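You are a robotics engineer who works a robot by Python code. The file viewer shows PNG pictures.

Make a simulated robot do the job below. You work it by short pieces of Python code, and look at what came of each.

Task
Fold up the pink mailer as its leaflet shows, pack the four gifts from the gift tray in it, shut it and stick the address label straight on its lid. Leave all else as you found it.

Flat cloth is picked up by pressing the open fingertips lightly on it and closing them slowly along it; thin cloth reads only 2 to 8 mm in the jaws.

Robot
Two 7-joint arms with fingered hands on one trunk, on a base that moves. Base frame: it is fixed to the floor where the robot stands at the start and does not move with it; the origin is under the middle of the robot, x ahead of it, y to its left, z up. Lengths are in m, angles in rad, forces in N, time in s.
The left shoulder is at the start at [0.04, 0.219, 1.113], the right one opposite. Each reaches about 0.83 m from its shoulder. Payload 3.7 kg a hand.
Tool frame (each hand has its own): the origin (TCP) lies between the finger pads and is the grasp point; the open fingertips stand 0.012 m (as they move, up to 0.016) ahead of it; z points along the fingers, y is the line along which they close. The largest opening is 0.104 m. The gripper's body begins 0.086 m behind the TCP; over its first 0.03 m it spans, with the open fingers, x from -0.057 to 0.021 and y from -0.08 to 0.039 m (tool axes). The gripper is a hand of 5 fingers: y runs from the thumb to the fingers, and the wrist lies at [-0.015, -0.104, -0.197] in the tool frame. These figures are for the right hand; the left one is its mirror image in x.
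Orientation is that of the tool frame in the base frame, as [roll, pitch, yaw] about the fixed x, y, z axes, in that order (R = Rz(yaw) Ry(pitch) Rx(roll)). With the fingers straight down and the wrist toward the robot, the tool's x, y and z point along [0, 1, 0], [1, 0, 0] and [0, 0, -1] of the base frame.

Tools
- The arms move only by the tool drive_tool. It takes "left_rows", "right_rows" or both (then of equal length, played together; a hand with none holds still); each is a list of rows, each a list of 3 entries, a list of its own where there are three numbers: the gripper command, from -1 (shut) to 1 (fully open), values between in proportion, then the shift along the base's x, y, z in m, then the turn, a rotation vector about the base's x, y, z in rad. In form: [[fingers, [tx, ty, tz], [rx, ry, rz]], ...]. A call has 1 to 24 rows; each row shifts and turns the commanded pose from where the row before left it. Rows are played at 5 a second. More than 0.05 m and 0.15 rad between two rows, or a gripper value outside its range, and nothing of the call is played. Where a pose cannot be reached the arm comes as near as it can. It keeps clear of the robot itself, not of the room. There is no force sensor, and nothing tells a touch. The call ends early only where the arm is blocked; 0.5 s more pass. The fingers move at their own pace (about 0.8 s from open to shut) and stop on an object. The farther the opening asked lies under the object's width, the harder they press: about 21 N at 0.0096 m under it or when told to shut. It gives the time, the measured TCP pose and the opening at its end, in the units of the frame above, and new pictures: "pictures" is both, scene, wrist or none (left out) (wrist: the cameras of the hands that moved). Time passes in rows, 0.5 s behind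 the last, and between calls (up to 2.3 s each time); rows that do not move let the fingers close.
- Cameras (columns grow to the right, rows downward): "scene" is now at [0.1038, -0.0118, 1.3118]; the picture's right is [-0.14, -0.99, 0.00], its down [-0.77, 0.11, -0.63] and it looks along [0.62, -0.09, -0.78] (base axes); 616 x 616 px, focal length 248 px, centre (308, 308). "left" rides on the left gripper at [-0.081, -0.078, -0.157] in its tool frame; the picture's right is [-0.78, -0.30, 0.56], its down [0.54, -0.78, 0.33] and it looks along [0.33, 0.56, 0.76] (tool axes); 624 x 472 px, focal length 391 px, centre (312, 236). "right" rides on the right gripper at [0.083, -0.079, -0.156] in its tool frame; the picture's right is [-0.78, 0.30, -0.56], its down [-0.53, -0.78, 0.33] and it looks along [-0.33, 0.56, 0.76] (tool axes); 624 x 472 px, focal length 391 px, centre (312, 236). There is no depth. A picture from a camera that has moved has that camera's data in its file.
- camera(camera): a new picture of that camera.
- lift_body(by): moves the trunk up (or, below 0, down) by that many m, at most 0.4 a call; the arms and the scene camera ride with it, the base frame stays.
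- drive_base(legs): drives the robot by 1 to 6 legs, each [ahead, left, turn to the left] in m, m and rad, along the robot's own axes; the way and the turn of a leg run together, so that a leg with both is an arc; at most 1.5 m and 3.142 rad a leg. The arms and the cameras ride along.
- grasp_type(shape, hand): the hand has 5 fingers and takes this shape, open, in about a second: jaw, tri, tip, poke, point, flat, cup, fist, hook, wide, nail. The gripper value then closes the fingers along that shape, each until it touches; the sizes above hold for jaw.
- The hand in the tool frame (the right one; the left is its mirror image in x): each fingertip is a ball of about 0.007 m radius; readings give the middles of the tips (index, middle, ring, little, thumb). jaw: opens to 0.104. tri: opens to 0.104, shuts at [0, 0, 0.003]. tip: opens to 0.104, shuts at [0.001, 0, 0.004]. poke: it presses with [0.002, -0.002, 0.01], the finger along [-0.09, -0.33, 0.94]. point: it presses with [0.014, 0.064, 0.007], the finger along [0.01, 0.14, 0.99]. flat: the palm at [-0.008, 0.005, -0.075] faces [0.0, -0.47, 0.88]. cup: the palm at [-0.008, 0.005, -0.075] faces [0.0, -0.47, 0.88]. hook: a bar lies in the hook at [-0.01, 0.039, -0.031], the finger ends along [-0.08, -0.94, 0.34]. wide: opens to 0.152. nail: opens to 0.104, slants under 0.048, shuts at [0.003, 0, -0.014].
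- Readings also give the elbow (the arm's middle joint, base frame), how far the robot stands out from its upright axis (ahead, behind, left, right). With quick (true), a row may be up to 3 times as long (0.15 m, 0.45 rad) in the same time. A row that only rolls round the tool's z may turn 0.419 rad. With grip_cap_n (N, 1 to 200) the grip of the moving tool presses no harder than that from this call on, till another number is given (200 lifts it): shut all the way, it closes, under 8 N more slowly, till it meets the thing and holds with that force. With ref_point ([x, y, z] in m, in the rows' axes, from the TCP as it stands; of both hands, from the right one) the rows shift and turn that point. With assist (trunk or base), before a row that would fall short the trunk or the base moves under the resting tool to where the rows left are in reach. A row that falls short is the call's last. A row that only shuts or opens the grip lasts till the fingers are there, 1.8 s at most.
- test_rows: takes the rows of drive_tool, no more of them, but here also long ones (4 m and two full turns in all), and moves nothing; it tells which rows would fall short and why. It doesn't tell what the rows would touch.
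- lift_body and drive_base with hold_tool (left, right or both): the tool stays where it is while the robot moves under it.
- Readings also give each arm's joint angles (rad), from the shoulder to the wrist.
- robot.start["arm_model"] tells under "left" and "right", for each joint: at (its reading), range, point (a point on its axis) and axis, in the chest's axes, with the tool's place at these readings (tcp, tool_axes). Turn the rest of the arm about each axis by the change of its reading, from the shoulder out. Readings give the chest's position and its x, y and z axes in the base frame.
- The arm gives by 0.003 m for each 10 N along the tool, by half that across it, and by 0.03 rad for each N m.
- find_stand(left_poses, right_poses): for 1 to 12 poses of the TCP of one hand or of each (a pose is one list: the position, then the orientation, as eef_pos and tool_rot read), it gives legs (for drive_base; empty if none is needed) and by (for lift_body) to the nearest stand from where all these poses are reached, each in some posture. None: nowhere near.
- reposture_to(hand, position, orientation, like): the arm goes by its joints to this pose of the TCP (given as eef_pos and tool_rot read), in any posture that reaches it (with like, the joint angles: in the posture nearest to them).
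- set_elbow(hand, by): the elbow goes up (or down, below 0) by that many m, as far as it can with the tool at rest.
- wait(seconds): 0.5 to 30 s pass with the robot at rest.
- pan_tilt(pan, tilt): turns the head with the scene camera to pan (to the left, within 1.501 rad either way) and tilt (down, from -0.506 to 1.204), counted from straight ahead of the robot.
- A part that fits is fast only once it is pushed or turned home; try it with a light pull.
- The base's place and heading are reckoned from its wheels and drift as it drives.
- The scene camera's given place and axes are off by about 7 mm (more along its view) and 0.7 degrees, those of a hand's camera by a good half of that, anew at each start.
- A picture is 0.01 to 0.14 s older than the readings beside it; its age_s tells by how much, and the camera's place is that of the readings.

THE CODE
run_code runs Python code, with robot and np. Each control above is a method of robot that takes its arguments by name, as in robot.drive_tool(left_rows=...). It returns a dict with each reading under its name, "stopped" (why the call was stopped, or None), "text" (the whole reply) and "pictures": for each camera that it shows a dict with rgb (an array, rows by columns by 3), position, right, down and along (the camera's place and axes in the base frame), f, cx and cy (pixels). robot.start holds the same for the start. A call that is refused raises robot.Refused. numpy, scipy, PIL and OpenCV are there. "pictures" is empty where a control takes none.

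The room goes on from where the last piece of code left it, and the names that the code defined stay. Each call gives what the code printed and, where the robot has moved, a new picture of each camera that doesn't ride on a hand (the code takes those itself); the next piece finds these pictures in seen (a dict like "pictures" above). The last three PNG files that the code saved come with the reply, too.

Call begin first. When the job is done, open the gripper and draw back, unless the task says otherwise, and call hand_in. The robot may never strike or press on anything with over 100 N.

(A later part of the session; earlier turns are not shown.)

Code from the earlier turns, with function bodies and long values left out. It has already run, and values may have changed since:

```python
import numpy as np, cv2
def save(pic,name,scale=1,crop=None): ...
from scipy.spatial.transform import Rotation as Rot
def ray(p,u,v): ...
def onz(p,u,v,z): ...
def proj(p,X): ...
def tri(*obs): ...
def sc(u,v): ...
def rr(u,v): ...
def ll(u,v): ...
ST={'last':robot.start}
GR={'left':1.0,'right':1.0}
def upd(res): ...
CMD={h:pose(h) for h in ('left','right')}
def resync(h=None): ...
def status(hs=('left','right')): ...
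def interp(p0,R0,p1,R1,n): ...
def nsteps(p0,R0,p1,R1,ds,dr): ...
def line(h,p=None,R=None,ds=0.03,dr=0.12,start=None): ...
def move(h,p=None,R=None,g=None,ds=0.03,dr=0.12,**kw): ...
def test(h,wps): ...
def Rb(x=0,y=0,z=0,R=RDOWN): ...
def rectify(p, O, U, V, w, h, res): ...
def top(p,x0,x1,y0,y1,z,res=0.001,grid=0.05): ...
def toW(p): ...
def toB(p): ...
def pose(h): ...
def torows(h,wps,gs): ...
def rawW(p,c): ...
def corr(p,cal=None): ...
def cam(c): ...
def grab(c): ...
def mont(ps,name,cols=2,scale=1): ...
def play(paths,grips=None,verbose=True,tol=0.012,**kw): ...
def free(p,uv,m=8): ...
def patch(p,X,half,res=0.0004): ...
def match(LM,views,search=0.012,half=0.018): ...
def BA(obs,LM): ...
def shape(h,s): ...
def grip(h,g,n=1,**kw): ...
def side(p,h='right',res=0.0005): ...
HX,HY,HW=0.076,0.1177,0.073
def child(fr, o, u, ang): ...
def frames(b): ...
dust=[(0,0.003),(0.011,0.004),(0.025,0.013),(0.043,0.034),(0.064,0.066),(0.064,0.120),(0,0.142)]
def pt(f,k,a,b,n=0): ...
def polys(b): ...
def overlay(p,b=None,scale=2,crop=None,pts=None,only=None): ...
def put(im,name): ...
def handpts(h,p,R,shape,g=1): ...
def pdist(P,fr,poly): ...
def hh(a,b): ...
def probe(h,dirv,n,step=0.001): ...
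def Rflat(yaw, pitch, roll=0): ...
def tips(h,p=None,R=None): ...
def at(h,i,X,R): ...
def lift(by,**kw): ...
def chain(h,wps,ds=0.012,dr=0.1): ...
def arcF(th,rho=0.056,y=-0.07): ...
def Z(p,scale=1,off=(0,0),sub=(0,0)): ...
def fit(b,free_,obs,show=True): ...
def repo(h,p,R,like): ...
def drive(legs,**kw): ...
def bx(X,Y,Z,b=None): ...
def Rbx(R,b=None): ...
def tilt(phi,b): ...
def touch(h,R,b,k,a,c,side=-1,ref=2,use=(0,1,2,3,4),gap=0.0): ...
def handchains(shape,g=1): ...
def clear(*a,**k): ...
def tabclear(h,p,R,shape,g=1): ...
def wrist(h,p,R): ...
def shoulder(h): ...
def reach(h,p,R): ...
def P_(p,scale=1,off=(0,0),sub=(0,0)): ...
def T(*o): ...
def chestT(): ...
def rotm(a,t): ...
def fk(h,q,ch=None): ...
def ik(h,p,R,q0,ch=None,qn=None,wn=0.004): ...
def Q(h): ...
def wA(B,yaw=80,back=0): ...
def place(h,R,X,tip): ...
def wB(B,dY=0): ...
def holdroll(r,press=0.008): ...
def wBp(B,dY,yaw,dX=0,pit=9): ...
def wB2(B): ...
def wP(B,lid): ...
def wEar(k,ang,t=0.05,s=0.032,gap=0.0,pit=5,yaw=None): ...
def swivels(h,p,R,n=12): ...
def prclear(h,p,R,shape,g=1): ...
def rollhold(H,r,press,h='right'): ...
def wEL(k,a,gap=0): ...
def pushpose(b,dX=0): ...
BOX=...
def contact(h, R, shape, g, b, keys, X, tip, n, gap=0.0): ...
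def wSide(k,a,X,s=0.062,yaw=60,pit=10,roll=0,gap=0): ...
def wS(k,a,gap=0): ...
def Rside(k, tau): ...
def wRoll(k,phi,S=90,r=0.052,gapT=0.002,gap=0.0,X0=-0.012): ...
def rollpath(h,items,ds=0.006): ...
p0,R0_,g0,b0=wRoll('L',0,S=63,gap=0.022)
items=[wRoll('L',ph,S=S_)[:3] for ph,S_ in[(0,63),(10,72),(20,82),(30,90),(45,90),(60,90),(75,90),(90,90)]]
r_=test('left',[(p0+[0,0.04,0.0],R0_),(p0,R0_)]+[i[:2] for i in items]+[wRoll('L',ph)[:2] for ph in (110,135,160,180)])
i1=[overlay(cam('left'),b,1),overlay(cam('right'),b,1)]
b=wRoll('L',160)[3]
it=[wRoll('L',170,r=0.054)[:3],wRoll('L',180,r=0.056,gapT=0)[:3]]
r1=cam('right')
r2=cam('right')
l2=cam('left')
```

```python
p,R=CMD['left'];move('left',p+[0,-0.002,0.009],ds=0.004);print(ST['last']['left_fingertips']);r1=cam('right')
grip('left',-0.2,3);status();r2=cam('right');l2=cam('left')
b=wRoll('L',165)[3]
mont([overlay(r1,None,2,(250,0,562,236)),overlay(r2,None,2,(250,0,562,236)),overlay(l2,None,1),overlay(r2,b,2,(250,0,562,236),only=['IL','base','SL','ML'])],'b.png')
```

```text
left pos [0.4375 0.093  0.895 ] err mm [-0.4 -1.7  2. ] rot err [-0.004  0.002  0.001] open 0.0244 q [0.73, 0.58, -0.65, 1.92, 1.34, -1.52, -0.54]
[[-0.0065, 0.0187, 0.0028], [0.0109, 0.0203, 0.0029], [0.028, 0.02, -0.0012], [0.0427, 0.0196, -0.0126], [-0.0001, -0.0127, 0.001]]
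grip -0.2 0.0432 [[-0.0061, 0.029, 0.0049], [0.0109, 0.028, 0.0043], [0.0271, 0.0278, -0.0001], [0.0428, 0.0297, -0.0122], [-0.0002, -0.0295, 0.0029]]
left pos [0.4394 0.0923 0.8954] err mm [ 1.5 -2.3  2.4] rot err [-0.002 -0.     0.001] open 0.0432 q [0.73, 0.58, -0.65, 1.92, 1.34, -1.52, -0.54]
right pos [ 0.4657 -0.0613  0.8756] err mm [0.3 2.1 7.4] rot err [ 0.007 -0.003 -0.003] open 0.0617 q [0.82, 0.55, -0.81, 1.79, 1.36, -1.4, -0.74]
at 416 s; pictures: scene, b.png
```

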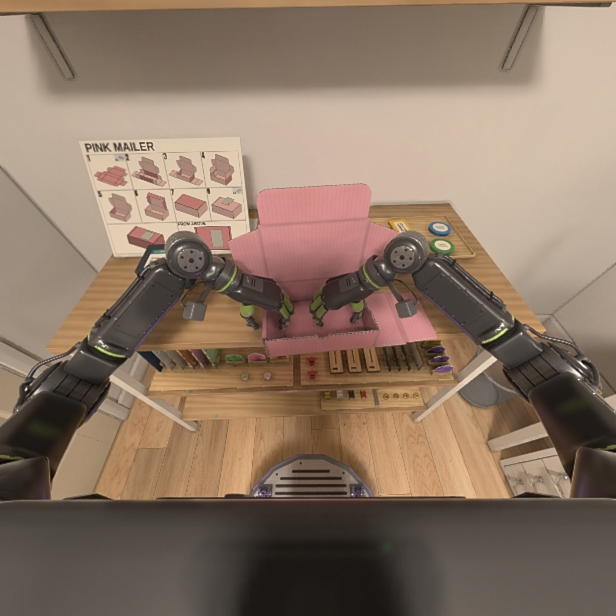

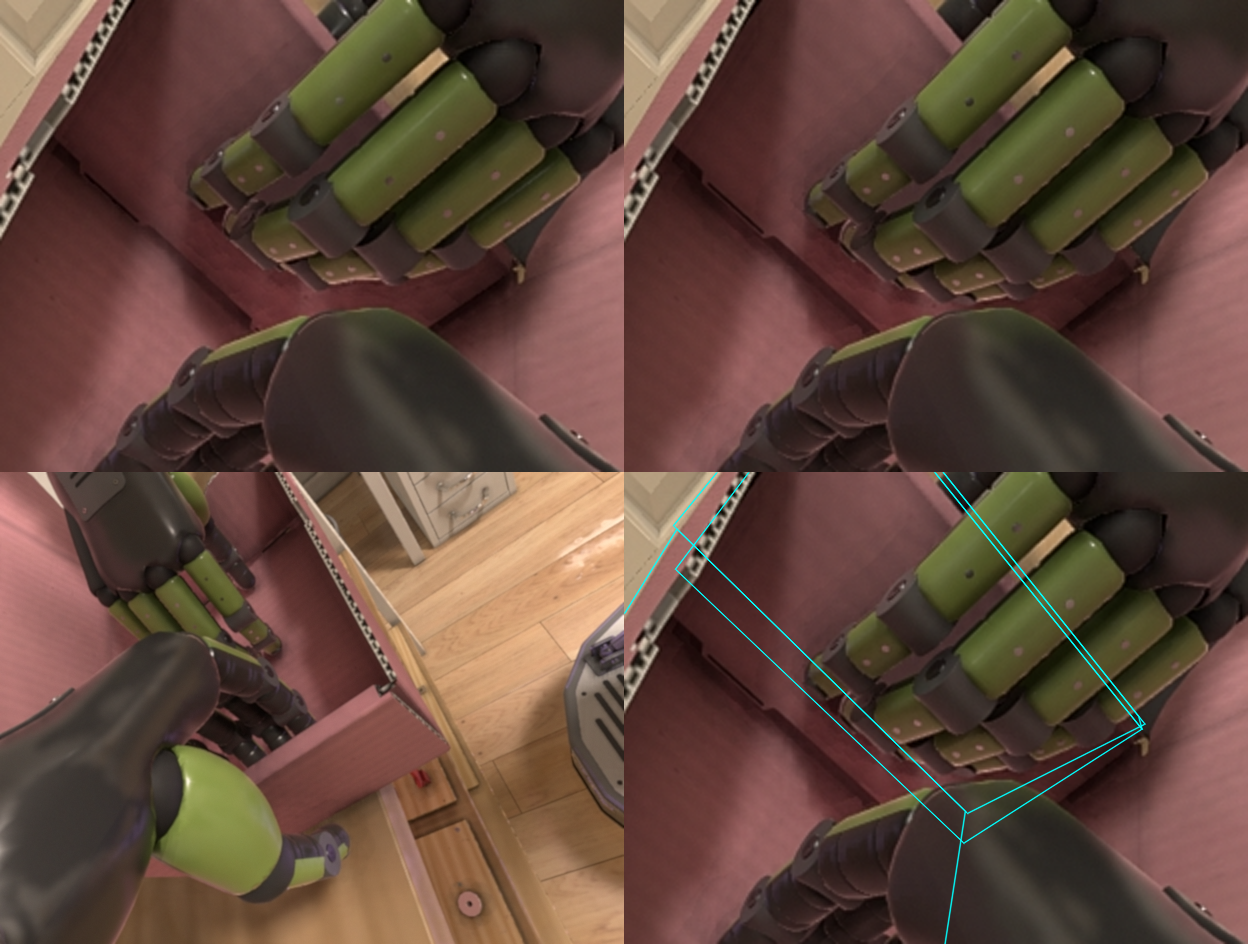

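```python
R=Rside('L',0)
play(*rollpath('left',[(bx(-0.012,0.104,0.026),R,0.05),(bx(-0.012,0.104,0.017),R,0.05)],0.004))
grip('left',-1,1);status(('left',));r1=cam('right')
for i in range(3):
    move('left',CMD['left'][0]+[0,0.002,0.002]);print(ST['last']['left_fingertips'])
r2=cam('right');status(('right',))
mont([overlay(r1,None,2,(250,0,562,236)),overlay(r2,None,2,(250,0,562,236))],'b.png')
```

```text
left pos [0.4389 0.0845 0.8819] err mm [-0.  -2.2  1.9] rot err [-0.002  0.002  0.001] open 0.0541 q [0.71, 0.57, -0.68, 1.9, 1.31, -1.49, -0.55]
grip -1 0.0394 [[-0.0067, 0.0293, 0.0042], [0.0113, 0.0296, 0.0037], [0.0273, 0.028, -0.0002], [0.0422, 0.0293, -0.0112], [0.0002, -0.0198, 0.0014]]
left pos [0.4385 0.0853 0.8811] err mm [-0.4 -1.5  1.1] rot err [-0.002  0.003  0.003] open 0.0394 q [0.71, 0.57, -0.68, 1.9, 1.31, -1.49, -0.55]
left pos [0.4383 0.0897 0.882 ] err mm [-0.7  1.   0. ] rot err [0.    0.003 0.003] open 0.0297 q [0.71, 0.58, -0.67, 1.91, 1.32, -1.5, -0.55]
[[-0.0063, 0.0242, 0.0038], [0.0118, 0.0238, 0.0027], [0.0268, 0.024, 0.0], [0.0418, 0.0309, -0.0123], [-0.0012, -0.0153, 0.002]]
left pos [0.4387 0.0909 0.8831] err mm [-0.2  0.2 -0.9] rot err [0.    0.003 0.002] open 0.026 q [0.71, 0.58, -0.67, 1.91, 1.32, -1.5, -0.55]
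[[-0.0059, 0.0219, 0.0038], [0.0116, 0.022, 0.0036], [0.0279, 0.0219, -0.0003], [0.0418, 0.0309, -0.0123], [-0.0005, -0.0128, 0.0017]]
left pos [0.4373 0.0917 0.8835] err mm [-1.6 -1.1 -2.5] rot err [-0.002  0.004  0.002] open 0.0245 q [0.71, 0.58, -0.66, 1.91, 1.33, -1.5, -0.55]
[[-0.0059, 0.0214, 0.0039], [0.0116, 0.022, 0.0036], [0.0284, 0.0215, -0.0001], [0.0418, 0.0309, -0.0123], [0.0003, -0.0124, 0.0015]]
right pos [ 0.4657 -0.0623  0.8762] err mm [0.2 1.1 8. ] rot err [ 0.017 -0.001 -0.003] open 0.0625 q [0.82, 0.55, -0.81, 1.79, 1.37, -1.39, -0.74]
at 422 s; pictures: scene, b.png
```

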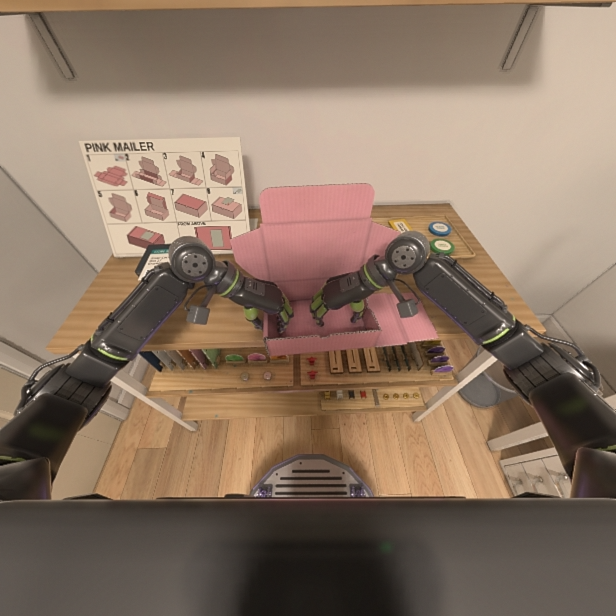

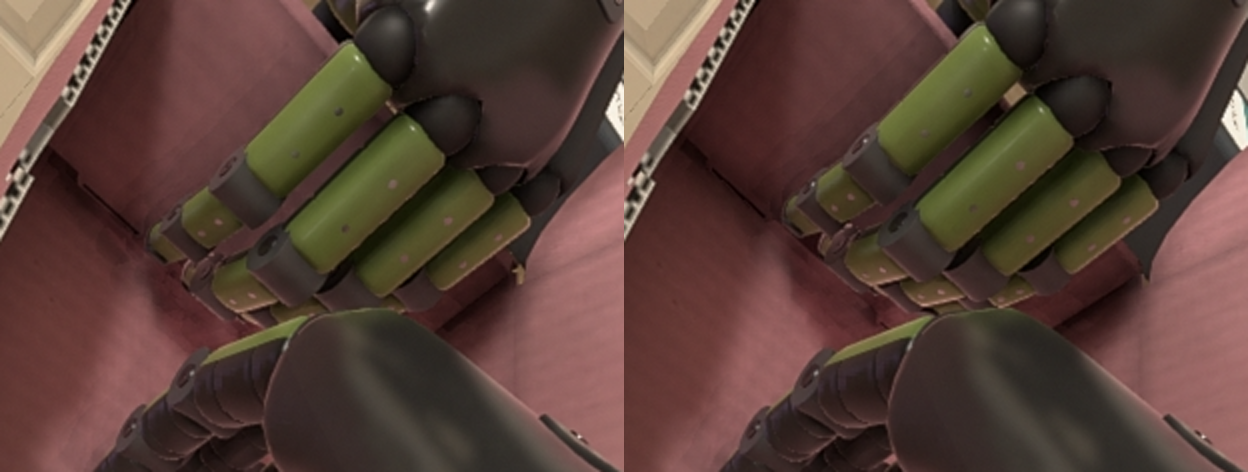

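```python
s2=cam('scene');l2=cam('left');b=wRoll('L',171)[3]
put(overlay(s2,b,4,(200,170,450,380)),'a.png');mont([overlay(l2,None,1),overlay(r2,b,1)],'b.png')
```

```text
at 422 s; pictures: a.png, b.png
```

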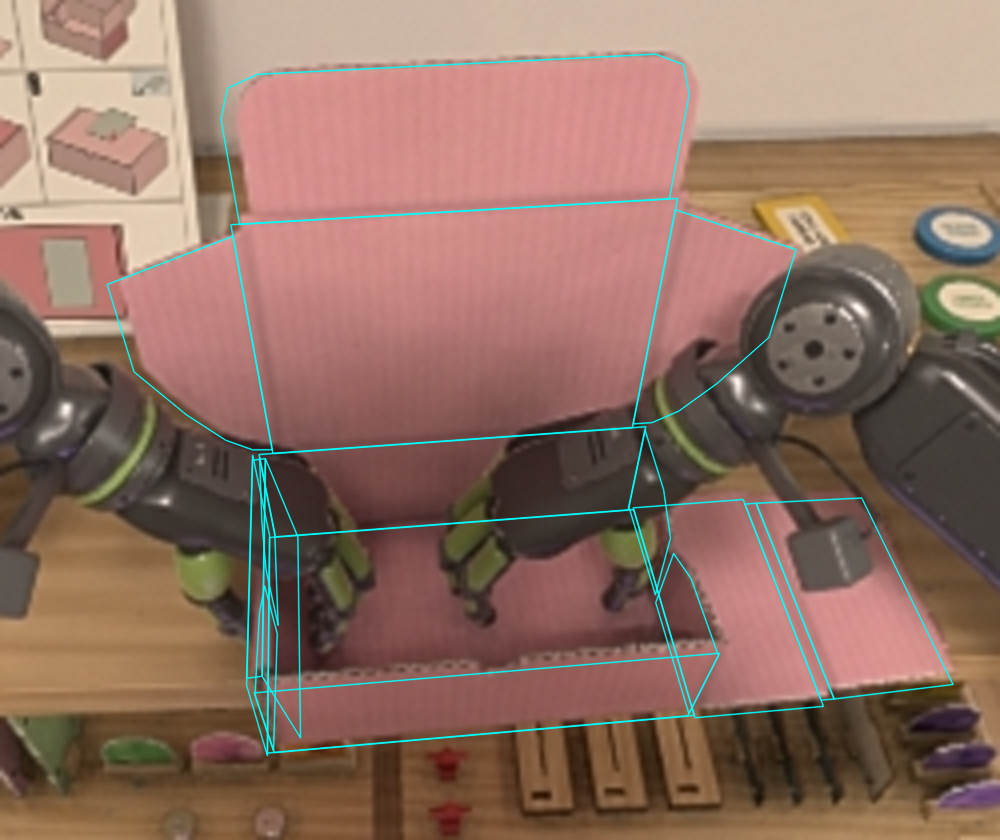

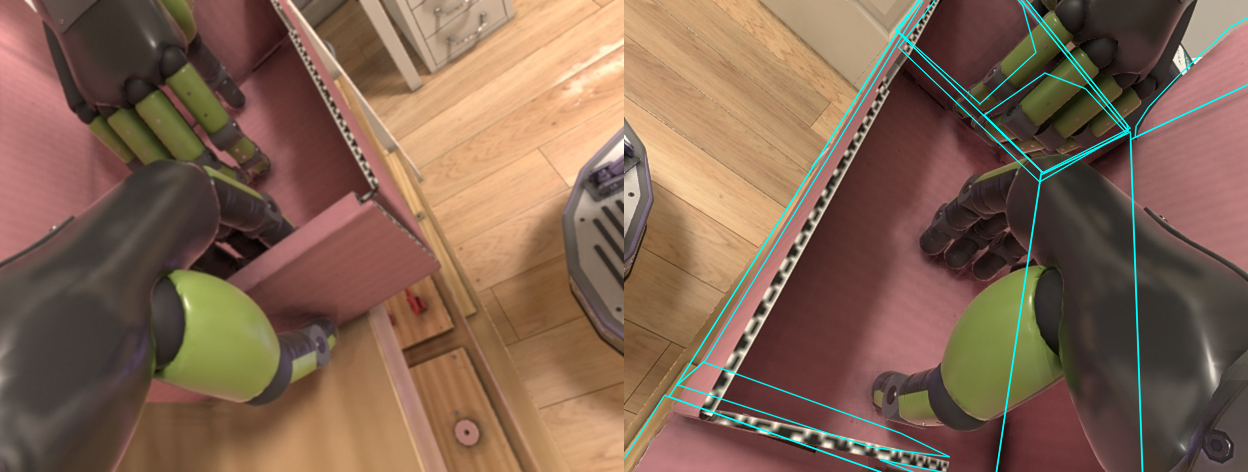

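```python
grip('left',-1,8)
move('left',CMD['left'][0]+[0,0.002,-0.002]);print(ST['last']['left_fingertips'])
grip('left',-1,5)
r2=cam('right');put(overlay(r2,None,3,(250,0,562,236)),'b.png')
```

```text
grip -1 0.0209 [[-0.0051, 0.02, 0.0044], [0.0106, 0.0224, 0.0029], [0.0273, 0.0202, -0.001], [0.0418, 0.0309, -0.0123], [-0.0006, -0.0101, 0.0019]]
left pos [0.4387 0.0949 0.884 ] err mm [-0.2  0.2  0. ] rot err [-0.003  0.003  0.003] open 0.0208 q [0.71, 0.59, -0.66, 1.91, 1.33, -1.5, -0.56]
[[-0.0051, 0.02, 0.0044], [0.0099, 0.0211, 0.0035], [0.0273, 0.0202, -0.001], [0.0418, 0.0309, -0.0123], [0.0001, -0.0104, 0.0021]]
grip -1 0.0195 [[-0.0062, 0.018, 0.0044], [0.0099, 0.0192, 0.0027], [0.0264, 0.0192, -0.0008], [0.0418, 0.0309, -0.0123], [-0.0001, -0.0099, 0.0027]]
at 425 s; pictures: scene, b.png
```

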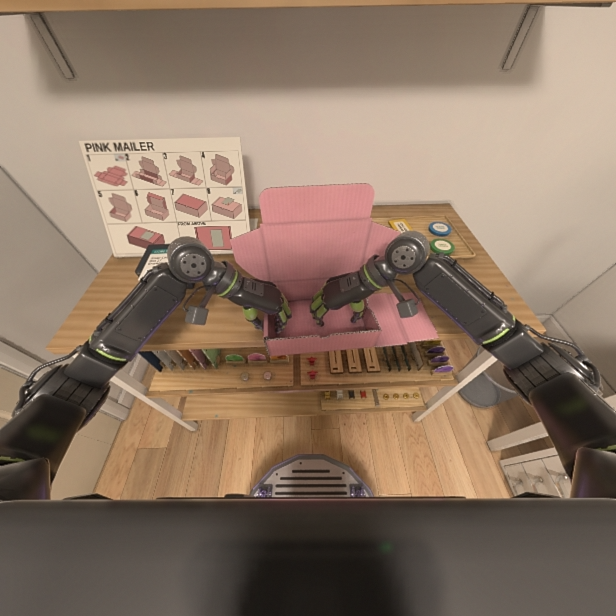

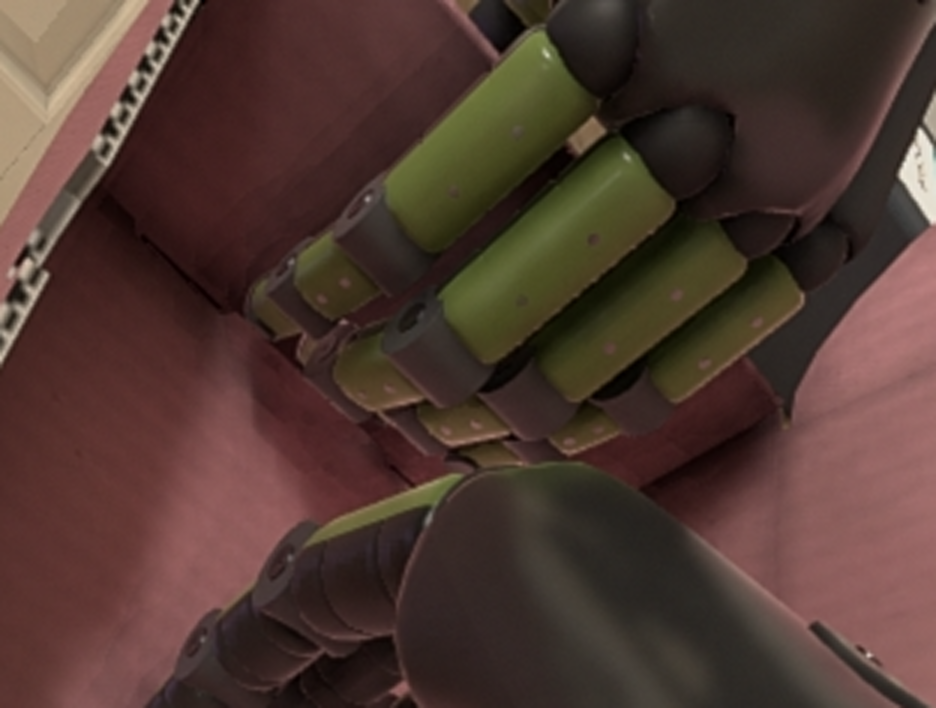

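```python
for i in range(4): grip('left',-1,8)
status()
r2=cam('right');put(overlay(r2,None,3,(250,0,562,236)),'b.png')
```

```text
grip -1 0.0188 [[-0.0062, 0.0172, 0.0033], [0.0103, 0.0172, 0.0024], [0.0283, 0.0188, -0.0005], [0.0421, 0.029, -0.012], [0.0, -0.0089, 0.0026]]
grip -1 0.0177 [[-0.0063, 0.016, 0.0024], [0.0107, 0.0169, 0.0016], [0.0284, 0.0175, -0.0006], [0.0421, 0.029, -0.012], [0.0001, -0.0082, 0.0021]]
grip -1 0.0134 [[-0.0073, 0.0123, 0.0034], [0.0116, 0.0145, 0.0031], [0.0272, 0.0135, -0.0012], [0.0436, 0.0288, -0.0119], [0.0005, -0.0069, 0.0017]]
grip -1 0.0126 [[-0.0062, 0.0137, 0.0024], [0.0098, 0.0142, 0.0017], [0.0283, 0.0138, -0.0004], [0.0436, 0.0288, -0.0119], [0.0005, -0.0069, 0.0017]]
left pos [0.4387 0.0966 0.8829] err mm [-0.2  1.9 -1.1] rot err [0.    0.004 0.002] open 0.0126 q [0.71, 0.59, -0.66, 1.91, 1.33, -1.5, -0.56]
right pos [ 0.4659 -0.0627  0.8757] err mm [0.5 0.6 7.5] rot err [ 0.015 -0.002 -0.004] open 0.0625 q [0.82, 0.56, -0.81, 1.79, 1.37, -1.4, -0.74]
at 432 s; pictures: scene, b.png
```

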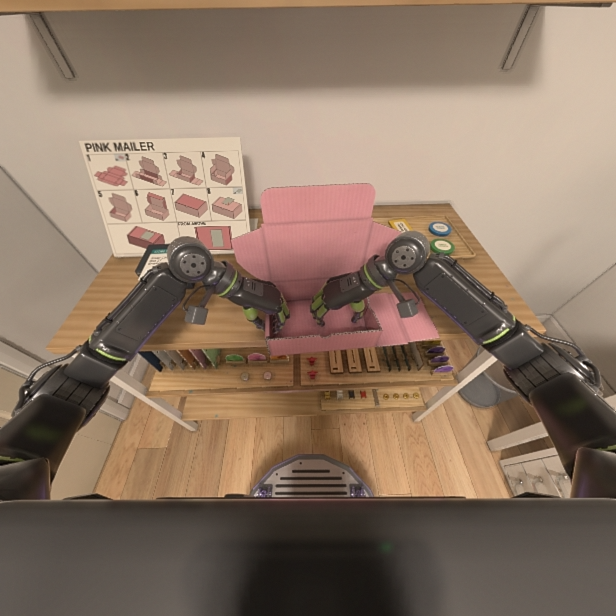

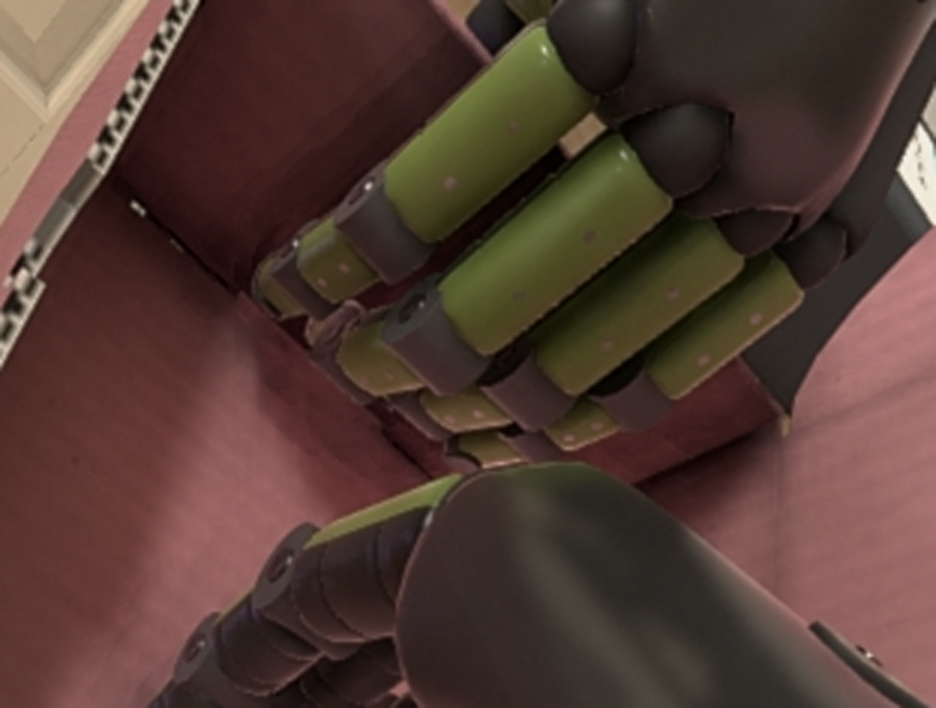

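```python
move('left',CMD['left'][0]+[0,0.002,-0.004],ds=0.002);grip('left',-1,3)
grip('left',0.1,4)
move('left',CMD['left'][0]+[0,0,0.09],ds=0.02)
r2=cam('right');l2=cam('left');s2=cam('scene')
BOX.update(SL=90,ML=90,IL=90,FL=90,BL=90,F=90)
put(overlay(r2,None,3,(250,0,562,236)),'b.png');mont([overlay(l2,None,1),overlay(s2,BOX,2.5,(200,170,450,360))],'a.png')
```

```text
left pos [0.4383 0.0952 0.8809] err mm [-0.6 -1.6  0.9] rot err [-0.001 -0.    -0.002] open 0.0124 q [0.7, 0.6, -0.66, 1.91, 1.33, -1.49, -0.57]
grip -1 0.0124 [[-0.0066, 0.0143, 0.003], [0.0096, 0.014, 0.0027], [0.0283, 0.0138, -0.0004], [0.0436, 0.0288, -0.0119], [-0.0002, -0.0049, 0.002]]
grip 0.1 0.0566 [[-0.0064, 0.0348, 0.0046], [0.0117, 0.0359, 0.005], [0.0282, 0.0367, 0.0], [0.0437, 0.0374, -0.0117], [0.0, -0.0372, 0.0031]]
left pos [0.4378 0.0959 0.9714] err mm [-1.1 -0.8  1.4] rot err [-0.002  0.001  0.001] open 0.0566 q [0.9, 0.57, -0.61, 1.94, 1.46, -1.65, -0.42]
at 437 s; pictures: scene, b.png, a.png
```

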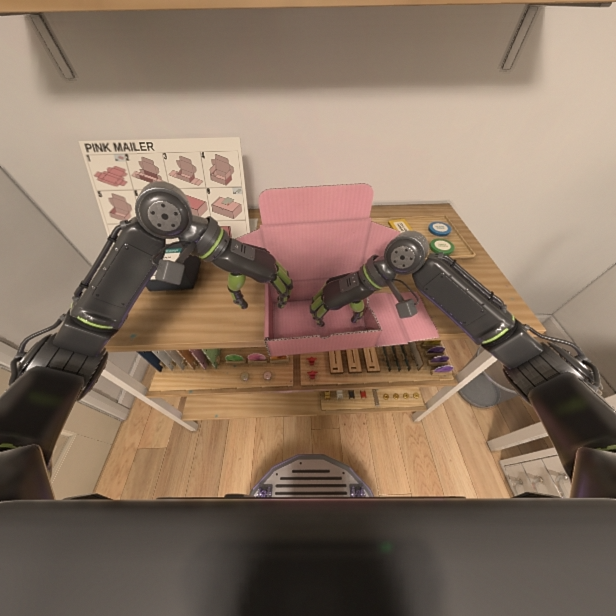

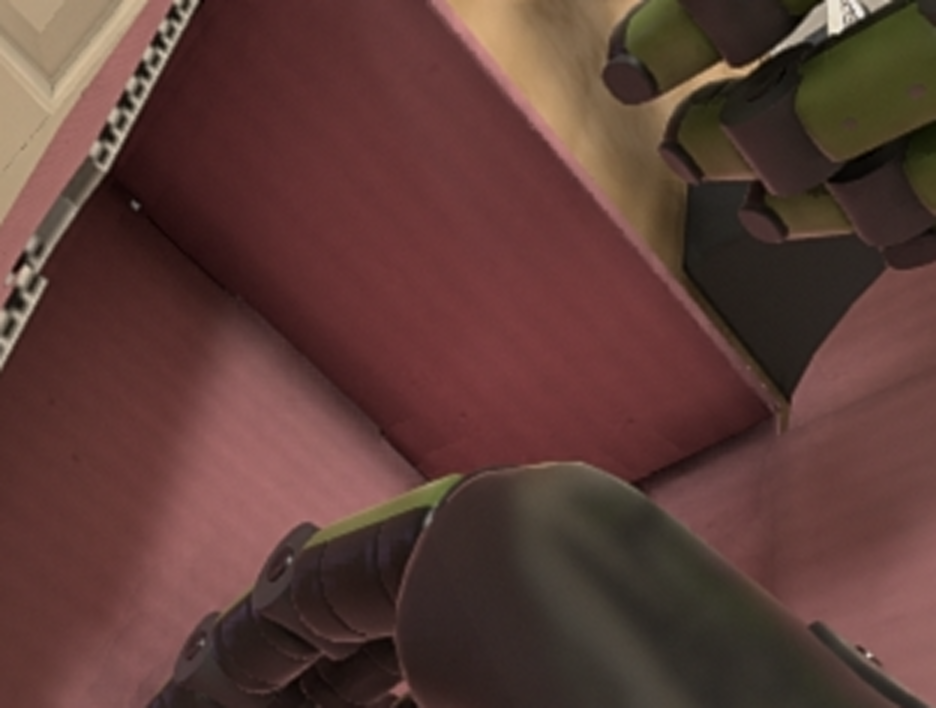

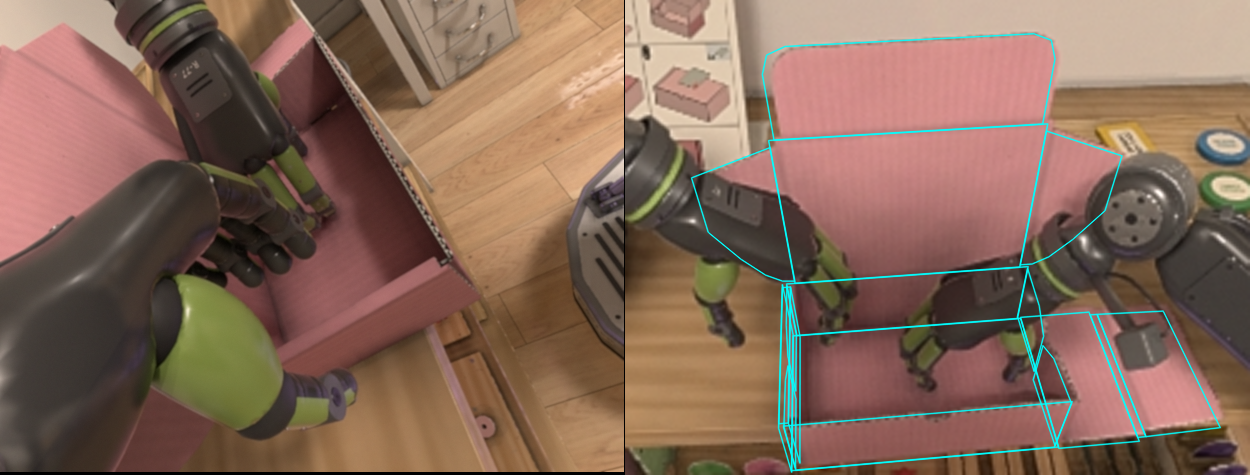

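```python
p,R=CMD['right'];play({'right':chain('right',[(p+[0,0,0.016],R)],0.008)})
play({'right':chain('right',[(p+[-0.005,-0.01,0.12],R),(np.array([0.43,-0.25,1.0]),Rbx(Rb(z=88,y=0)*Rot.from_euler('x',-20,degrees=True))),(np.array([0.45,-0.36,0.97]),Rbx(Rflat(80,15)))],0.025)})
shape('right','flat');grip('right',1)
HOLDL=(bx(0.0,0.040,0.012),Rbx(Rb(z=-88)));h=rollhold(HOLDL,5,0.007,'left')
play({'left':chain('left',[(h[0]+[0,0,0.11],h[1]),(h[0]+[0,0,0.013],h[1])],0.02)},{'left':0.2});move('left',*h,ds=0.005)
r2=cam('right');l2=cam('left');s2=cam('scene')
put(overlay(r2,BOX,2,(0,0,500,400)),'b.png');mont([overlay(l2,BOX,1),overlay(s2,BOX,2.5,(200,170,450,360))],'a.png')
```

```text
right pos [ 0.4639 -0.0637  0.8837] err mm [-1.6 -0.3 -0.5] rot err [ 0.001  0.001 -0.003] open 0.0625 q [0.84, 0.56, -0.81, 1.8, 1.37, -1.42, -0.72]
right pos [ 0.4504 -0.3609  0.9705] err mm [ 0.4 -0.9  0.5] rot err [ 0.    -0.     0.004] open 0.0625 q [0.62, 1.06, -0.21, 1.43, 2.02, -1.74, -1.25]
flat 0.0958 [[0.0118, 0.094, -0.0219], [-0.0113, 0.103, -0.0169], [-0.0324, 0.0909, -0.0165], [-0.0536, 0.0723, -0.0318], [0.0475, 0.0518, -0.0465]] [ 0.4503 -0.3607  0.9703]
grip 1 0.0958 [[0.0124, 0.0958, -0.0248], [-0.0101, 0.1059, -0.0187], [-0.0325, 0.0982, -0.0241], [-0.0553, 0.0747, -0.0358], [0.042, 0.0575, -0.0469]]
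left pos [0.4561 0.0239 0.8844] err mm [-0.7 -0.3  3.2] rot err [-0.002  0.004  0.001] open 0.0599 q [0.79, 0.44, -0.8, 1.88, 1.14, -1.42, -0.43]
left pos [0.4548 0.0237 0.876 ] err mm [-2.  -0.4  7.8] rot err [-0.008 -0.002 -0.001] open 0.0606 q [0.77, 0.45, -0.81, 1.88, 1.13, -1.4, -0.45]
at 448 s; pictures: scene, b.png, a.png
```

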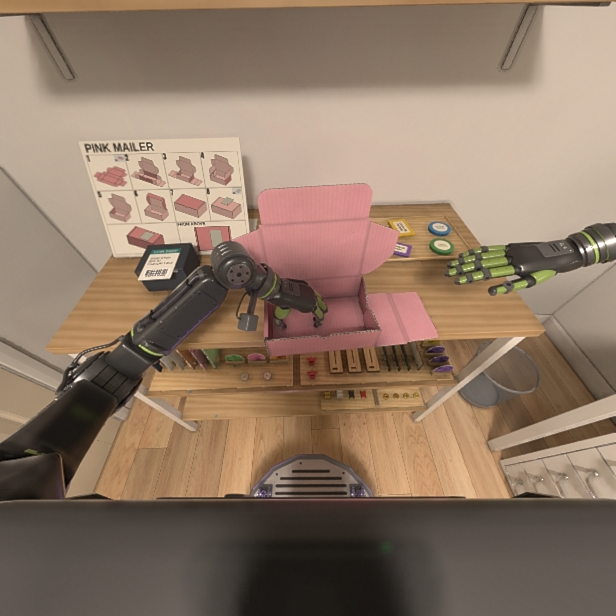

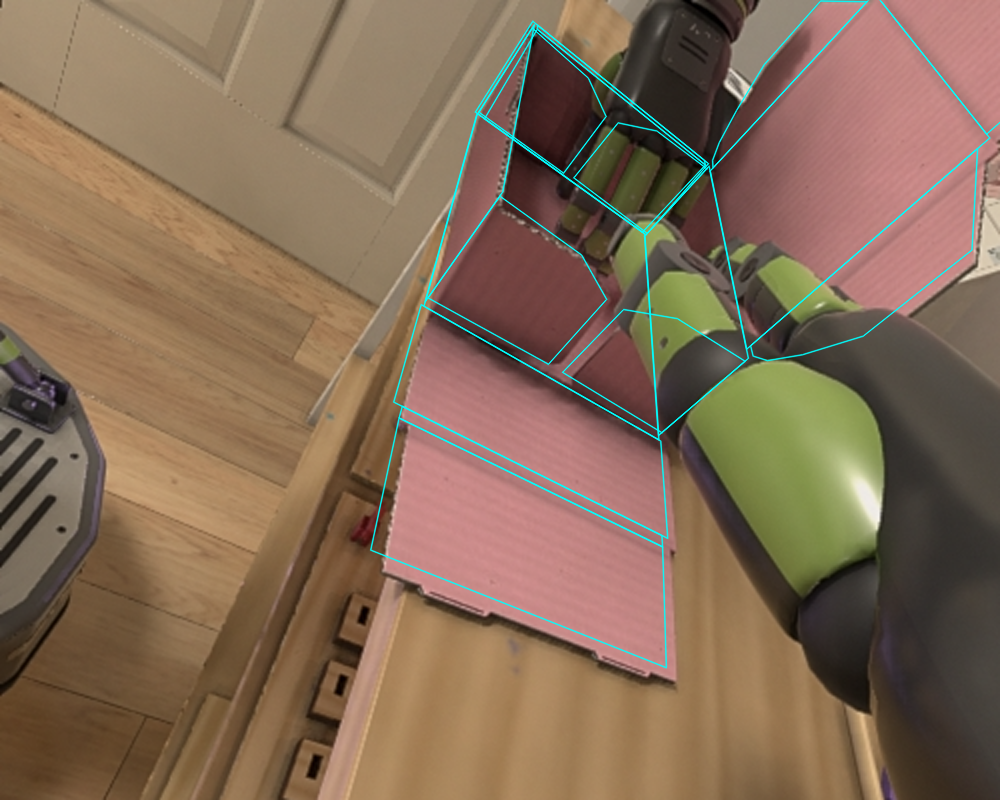

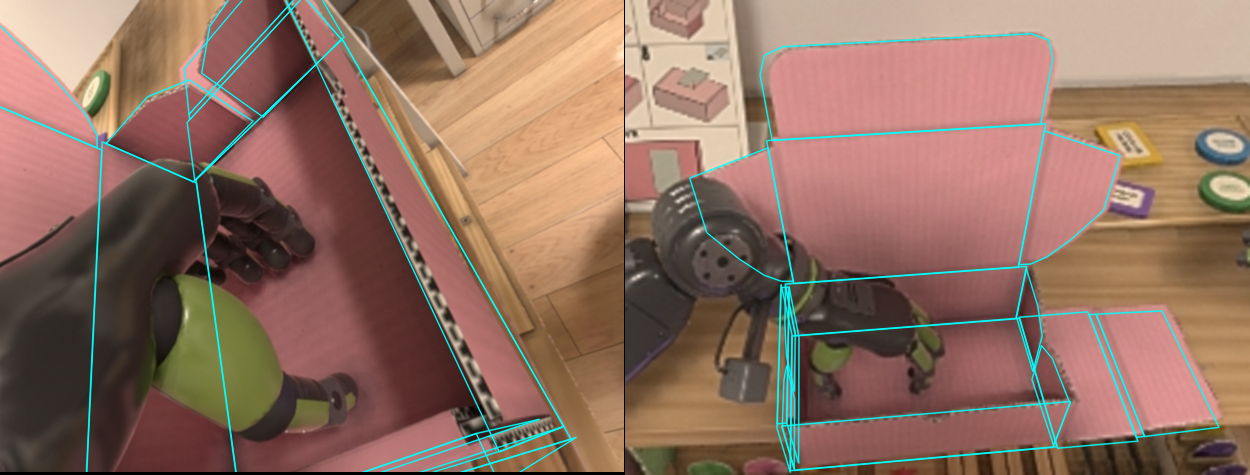

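```python
z=Z(s2,2.5,(200,170),(625,0));zr=Z(r2,2);zl=Z(l2)
BOX=fit(BOX,['x','y','yaw','B','lid','DR'],[zr('IR',.07,-.071,384,569),zr('IR',.07,.071,676,680),zr('SR',HW,.0775,674,549),zr('DR',.064,.12,977,262),zr('DR',0,.142,987,158),z('IR',.07,-.071,1222,423),z('IR',.07,.071,1168,307),z('lid',.148,-.106,1047,125),z('lid',.148,.106,771,138),zl('B',HW,-.114,104,141),zl('base',HX,-.114,197,178)])
SP=[(0,-0.066,0.075,33,6),(15,-0.058,0.075,42,6),(30,-0.04,0.07,55,8),(45,-0.025,0.064,68,10),(60,-0.02,0.06,76,10),(75,-0.02,0.06,80,10),(92,-0.02,0.06,82,10)];SPa=np.array(SP)
w0=wS('R',0,0.008)
preS=[(w0[0]+[-0.02,-0.10,0.10],Rbx(Rflat(55,10))),(w0[0]+[-0.04,-0.03,0.0],w0[1]),w0]
WS=[wS('R',a) for a in range(0,91,5)]+[wS('R',93)]
ch=chain('right',preS,0.02)
def edgeclear(h,p,R,shape,g=1):
    P,r=handpts(h,p,R,shape,g);dx=np.maximum(0.4243-0.0412*P[:,1]-P[:,0],0);dz=np.maximum(np.maximum(P[:,2]-0.861,0.82-P[:,2]),0)
    return round(float((np.hypot(dx,dz)-r).min())*1000,1)
print([clear('right',*w,'flat',1,BOX,0.006) for w in ch],[edgeclear('right',*w,'flat') for w in ch[-3:]+WS[:8]],np.round(tips('right',*WS[0]),3))
r_=test('right',preS+WS)
f=frames(BOX);print('flap X',[round(float(Rot.from_euler('z',-BOX['yaw'],degrees=True).apply(pt(f,'DR',a,c)-bx(0,0,0))[0]),4) for a,c in dust])
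```

```text
{'x': 0.4617, 'y': -0.0213, 'yaw': 6.7, 'B': 87.7, 'lid': 0.3, 'DR': 7.9} res [2.2 0.5 1.1 2.  0.5 0.9 1.7 2.3 0.7 4.5 4. ]
[{}, {}, {}, {}, {}, {}, {}, {}, {}, {}, {}, {}, {}, {}, {}, {}, {}, {}] [30.0, 16.2, 2.5, 2.5, -1.5, -1.6, 0.5, 5.9, 12.0, 18.0, 23.6] [[ 0.395 -0.21   0.852]
 [ 0.418 -0.22   0.851]
 [ 0.425 -0.243  0.852]
 [ 0.42  -0.278  0.854]
 [ 0.343 -0.218  0.855]]
every row is in reach
right fingertips at the last pose, as now bent (base frame): [[0.559, -0.426, 0.926], [0.58, -0.412, 0.924], [0.603, -0.419, 0.926], [0.628, -0.442, 0.929], [0.535, -0.473, 0.931]]
flap X [0.079, 0.0775, 0.0759, 0.0741, 0.0723, 0.0742, 0.0837]
at 448 s; pictures: scene
```

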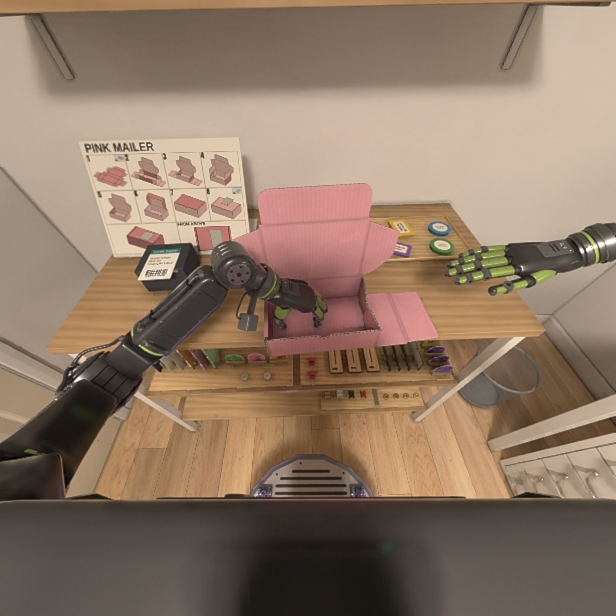

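```python
SP=[(0,-0.069,0.068,26,6),(14,-0.068,0.07,32,6),(24,-0.052,0.07,48,8),(35,-0.035,0.068,60,9),(45,-0.025,0.064,68,10),(60,-0.02,0.06,76,10),(75,-0.02,0.06,80,10),(92,-0.02,0.06,82,10)];SPa=np.array(SP)
w0=wS('R',0,0.008)
preS=[(w0[0]+[-0.02,-0.10,0.10],Rbx(Rflat(55,10))),(w0[0]+[-0.035,-0.03,0.0],w0[1]),w0]
WS=[wS('R',a) for a in range(0,91,5)]+[wS('R',93)]
ch=chain('right',preS,0.02);ec=[edgeclear('right',*w,'flat') for w in ch[-3:]+WS[:8]]
print([clear('right',*w,'flat',1,BOX,0.006) for w in ch],ec,np.round(tips('right',*WS[0]),3))
r_=test('right',preS+WS)
if 'every row' in r_['text'] and min(ec)>2:
    play({'right':ch});play({'right':chain('right',WS[:5],0.006)});i1=[overlay(cam('right'),dict(BOX,SR=20),1)]
    play({'right':chain('right',WS[5:15],0.008)});status(('left',))
    b=dict(BOX,SR=70);mont(i1+[overlay(cam('right'),b,1),overlay(cam('left'),b,1),overlay(cam('scene'),None,4,(300,220,456,358))],'b.png')
```

```text
[{}, {}, {}, {}, {}, {}, {}, {}, {}, {}, {}, {}, {}, {}, {}, {}, {}, {}, {}] [33.1, 21.0, 8.9, 8.9, 7.6, 7.4, 8.7, 5.2, 11.3, 17.6, 23.9] [[ 0.393 -0.201  0.853]
 [ 0.415 -0.213  0.852]
 [ 0.419 -0.237  0.853]
 [ 0.409 -0.271  0.855]
 [ 0.34  -0.202  0.856]]
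every row is in reach
right fingertips at the last pose, as now bent (base frame): [[0.559, -0.425, 0.926], [0.58, -0.412, 0.924], [0.603, -0.419, 0.926], [0.628, -0.442, 0.929], [0.536, -0.473, 0.931]]
right pos [ 0.3329 -0.2521  0.7814] err mm [-2.9 -0.2  0.7] rot err [ 0.002 -0.003  0.003] open 0.0958 q [-0.66, 0.35, 0.37, 2.22, 1.3, -0.81, -0.94]
right pos [ 0.357  -0.2753  0.8123] err mm [-1.8 -1.4 -0.9] rot err [ 0.    -0.004  0.003] open 0.0958 q [-0.5, 0.61, 0.4, 2.09, 1.58, -1.02, -1.03]
right pos [ 0.442  -0.2596  0.8576] err mm [ 1.   0.  -1.8] rot err [ 0.004 -0.002  0.005] open 0.0 q [0.31, 0.79, -0.1, 1.59, 1.81, -1.56, -1.28]
left pos [0.4563 0.0237 0.8748] err mm [-0.5 -0.4  6.6] rot err [-0.006 -0.004  0.005] open 0.0623 q [0.77, 0.45, -0.81, 1.87, 1.13, -1.4, -0.45]
at 459 s; pictures: scene, b.png
```

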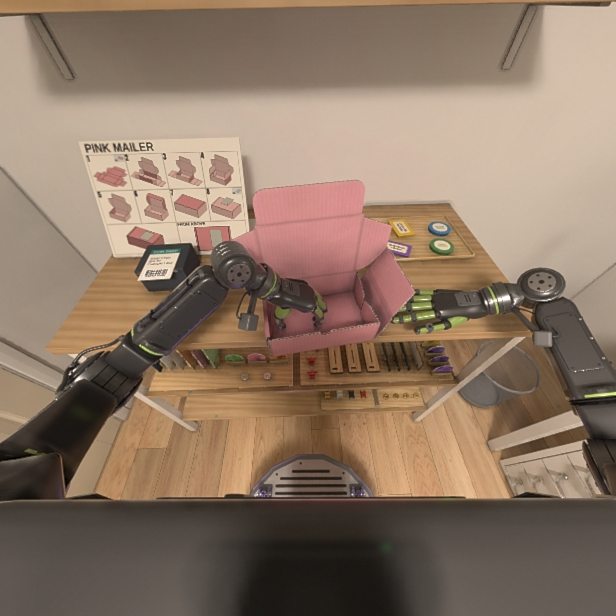

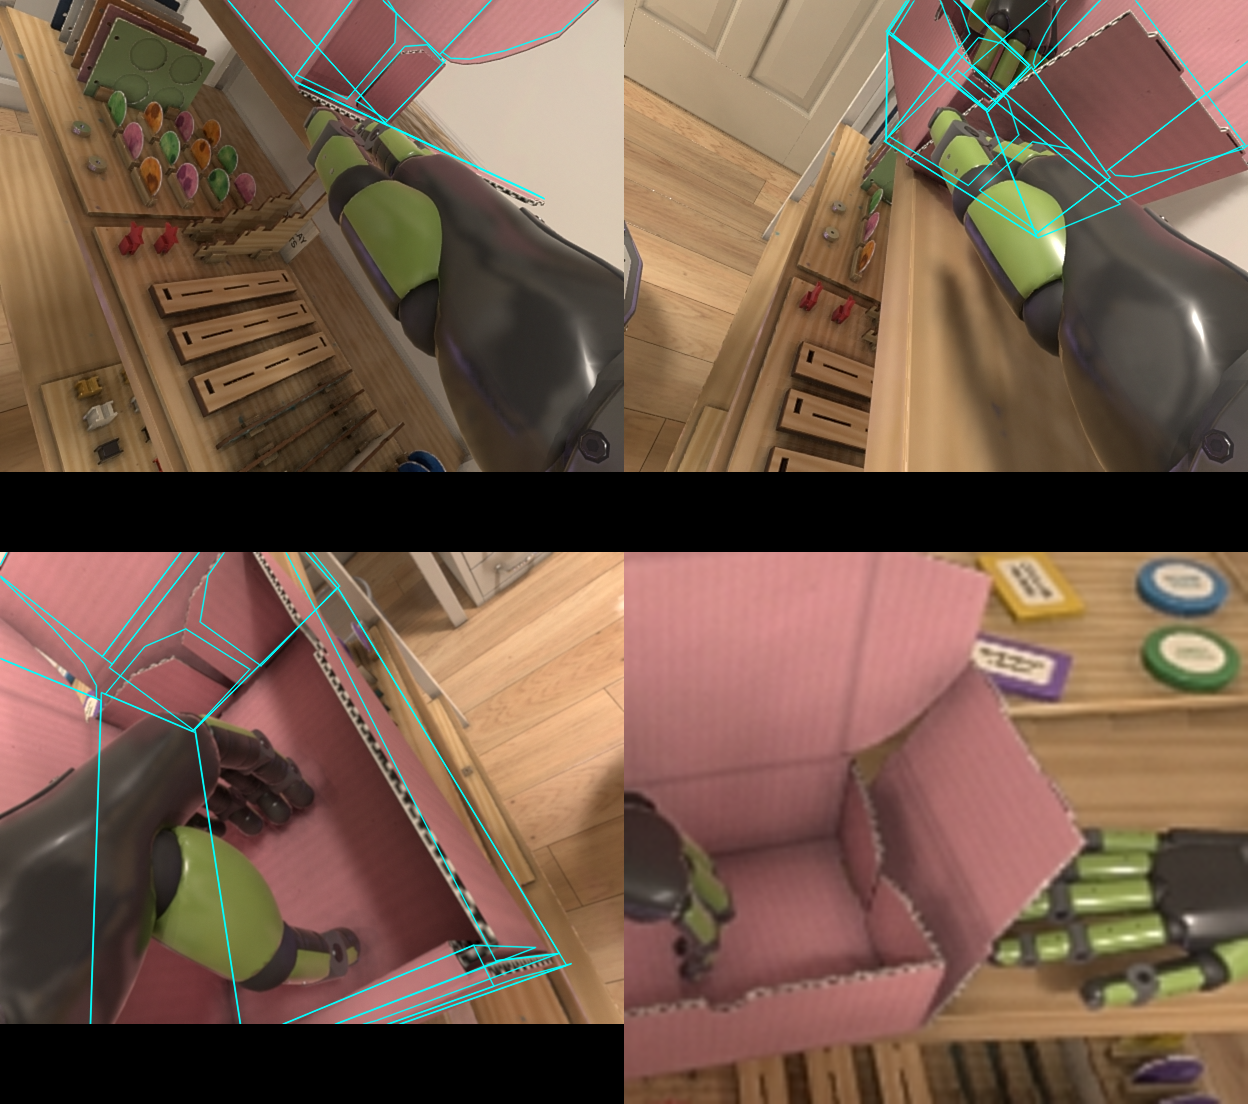

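```python
s2=cam('scene');r2=cam('right');l2=cam('left')
put(overlay(s2,None,5,(220,170,440,370)),'a.png')
```

```text
at 459 s; pictures: a.png
```

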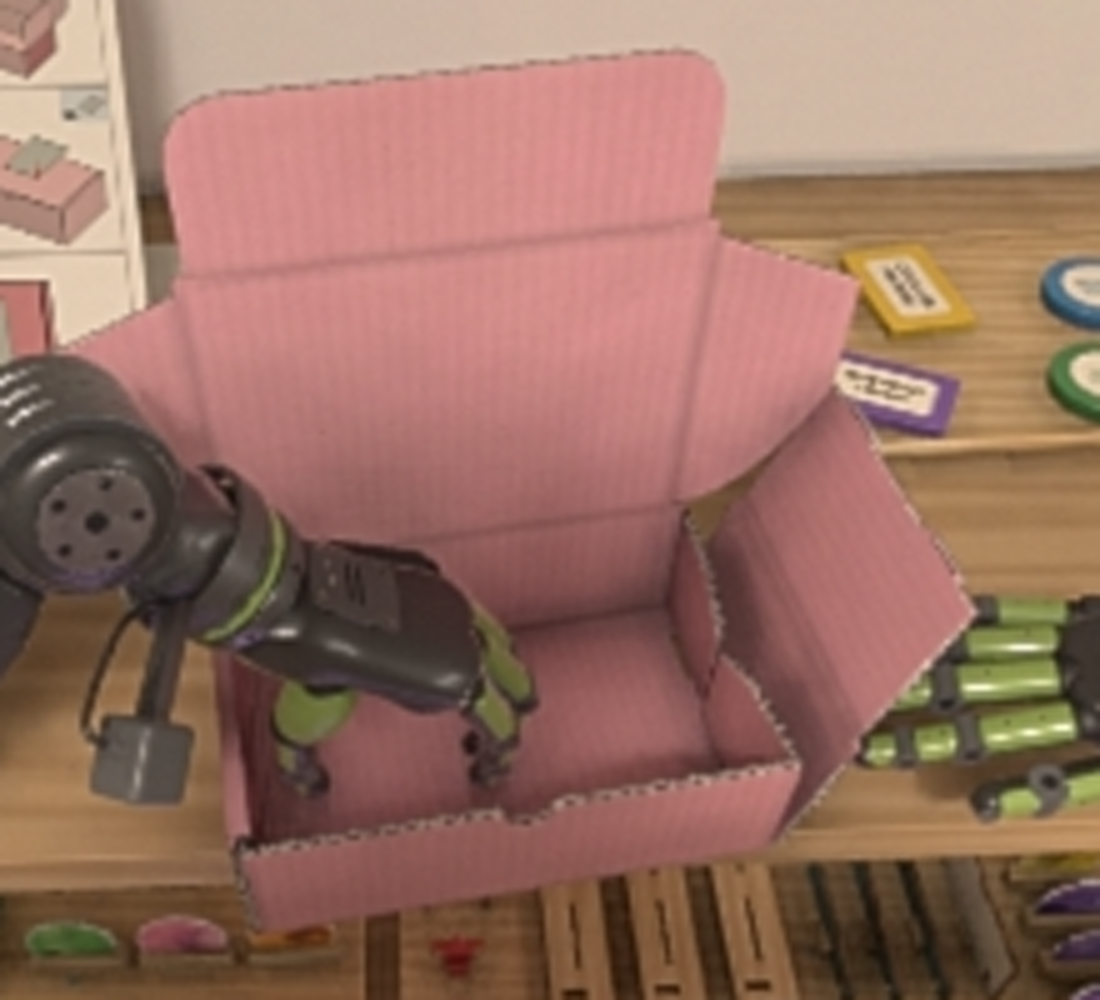

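```python
z=Z(s2,5,(220,170));zr=Z(r2)
b=fit(dict(BOX,SR=60,yaw=12),['x','y','yaw','SR','lid'],[z('F',HW,-.114,246,852),z('F',HW,.114,797,763),z('F',0,.114,778,842),z('F',0,-.114,258,928),z('lid',.148,-.106,716,219),z('lid',.148,.106,178,278),z('B',HW,-.114,686,508),z('base',HX,-.114,668,608),z('IR',.07,-.071,975,612),z('IR',.07,.071,836,390),zr('IR',.07,-.071,507,11)])
mont([overlay(s2,b,2.4,(200,170,460,367)),overlay(r2,b,1),overlay(l2,b,1)],'b.png')
SRnow=b['SR'];BOX=dict(b,SR=0)
```

```text
{'x': 0.4727, 'y': -0.0167, 'yaw': 10.4, 'SR': 66.0, 'lid': 1.1} res [2.3 0.9 3.9 1.2 0.1 1.2 1.2 0.6 4.3 2.8 4. ]
at 459 s; pictures: b.png
```

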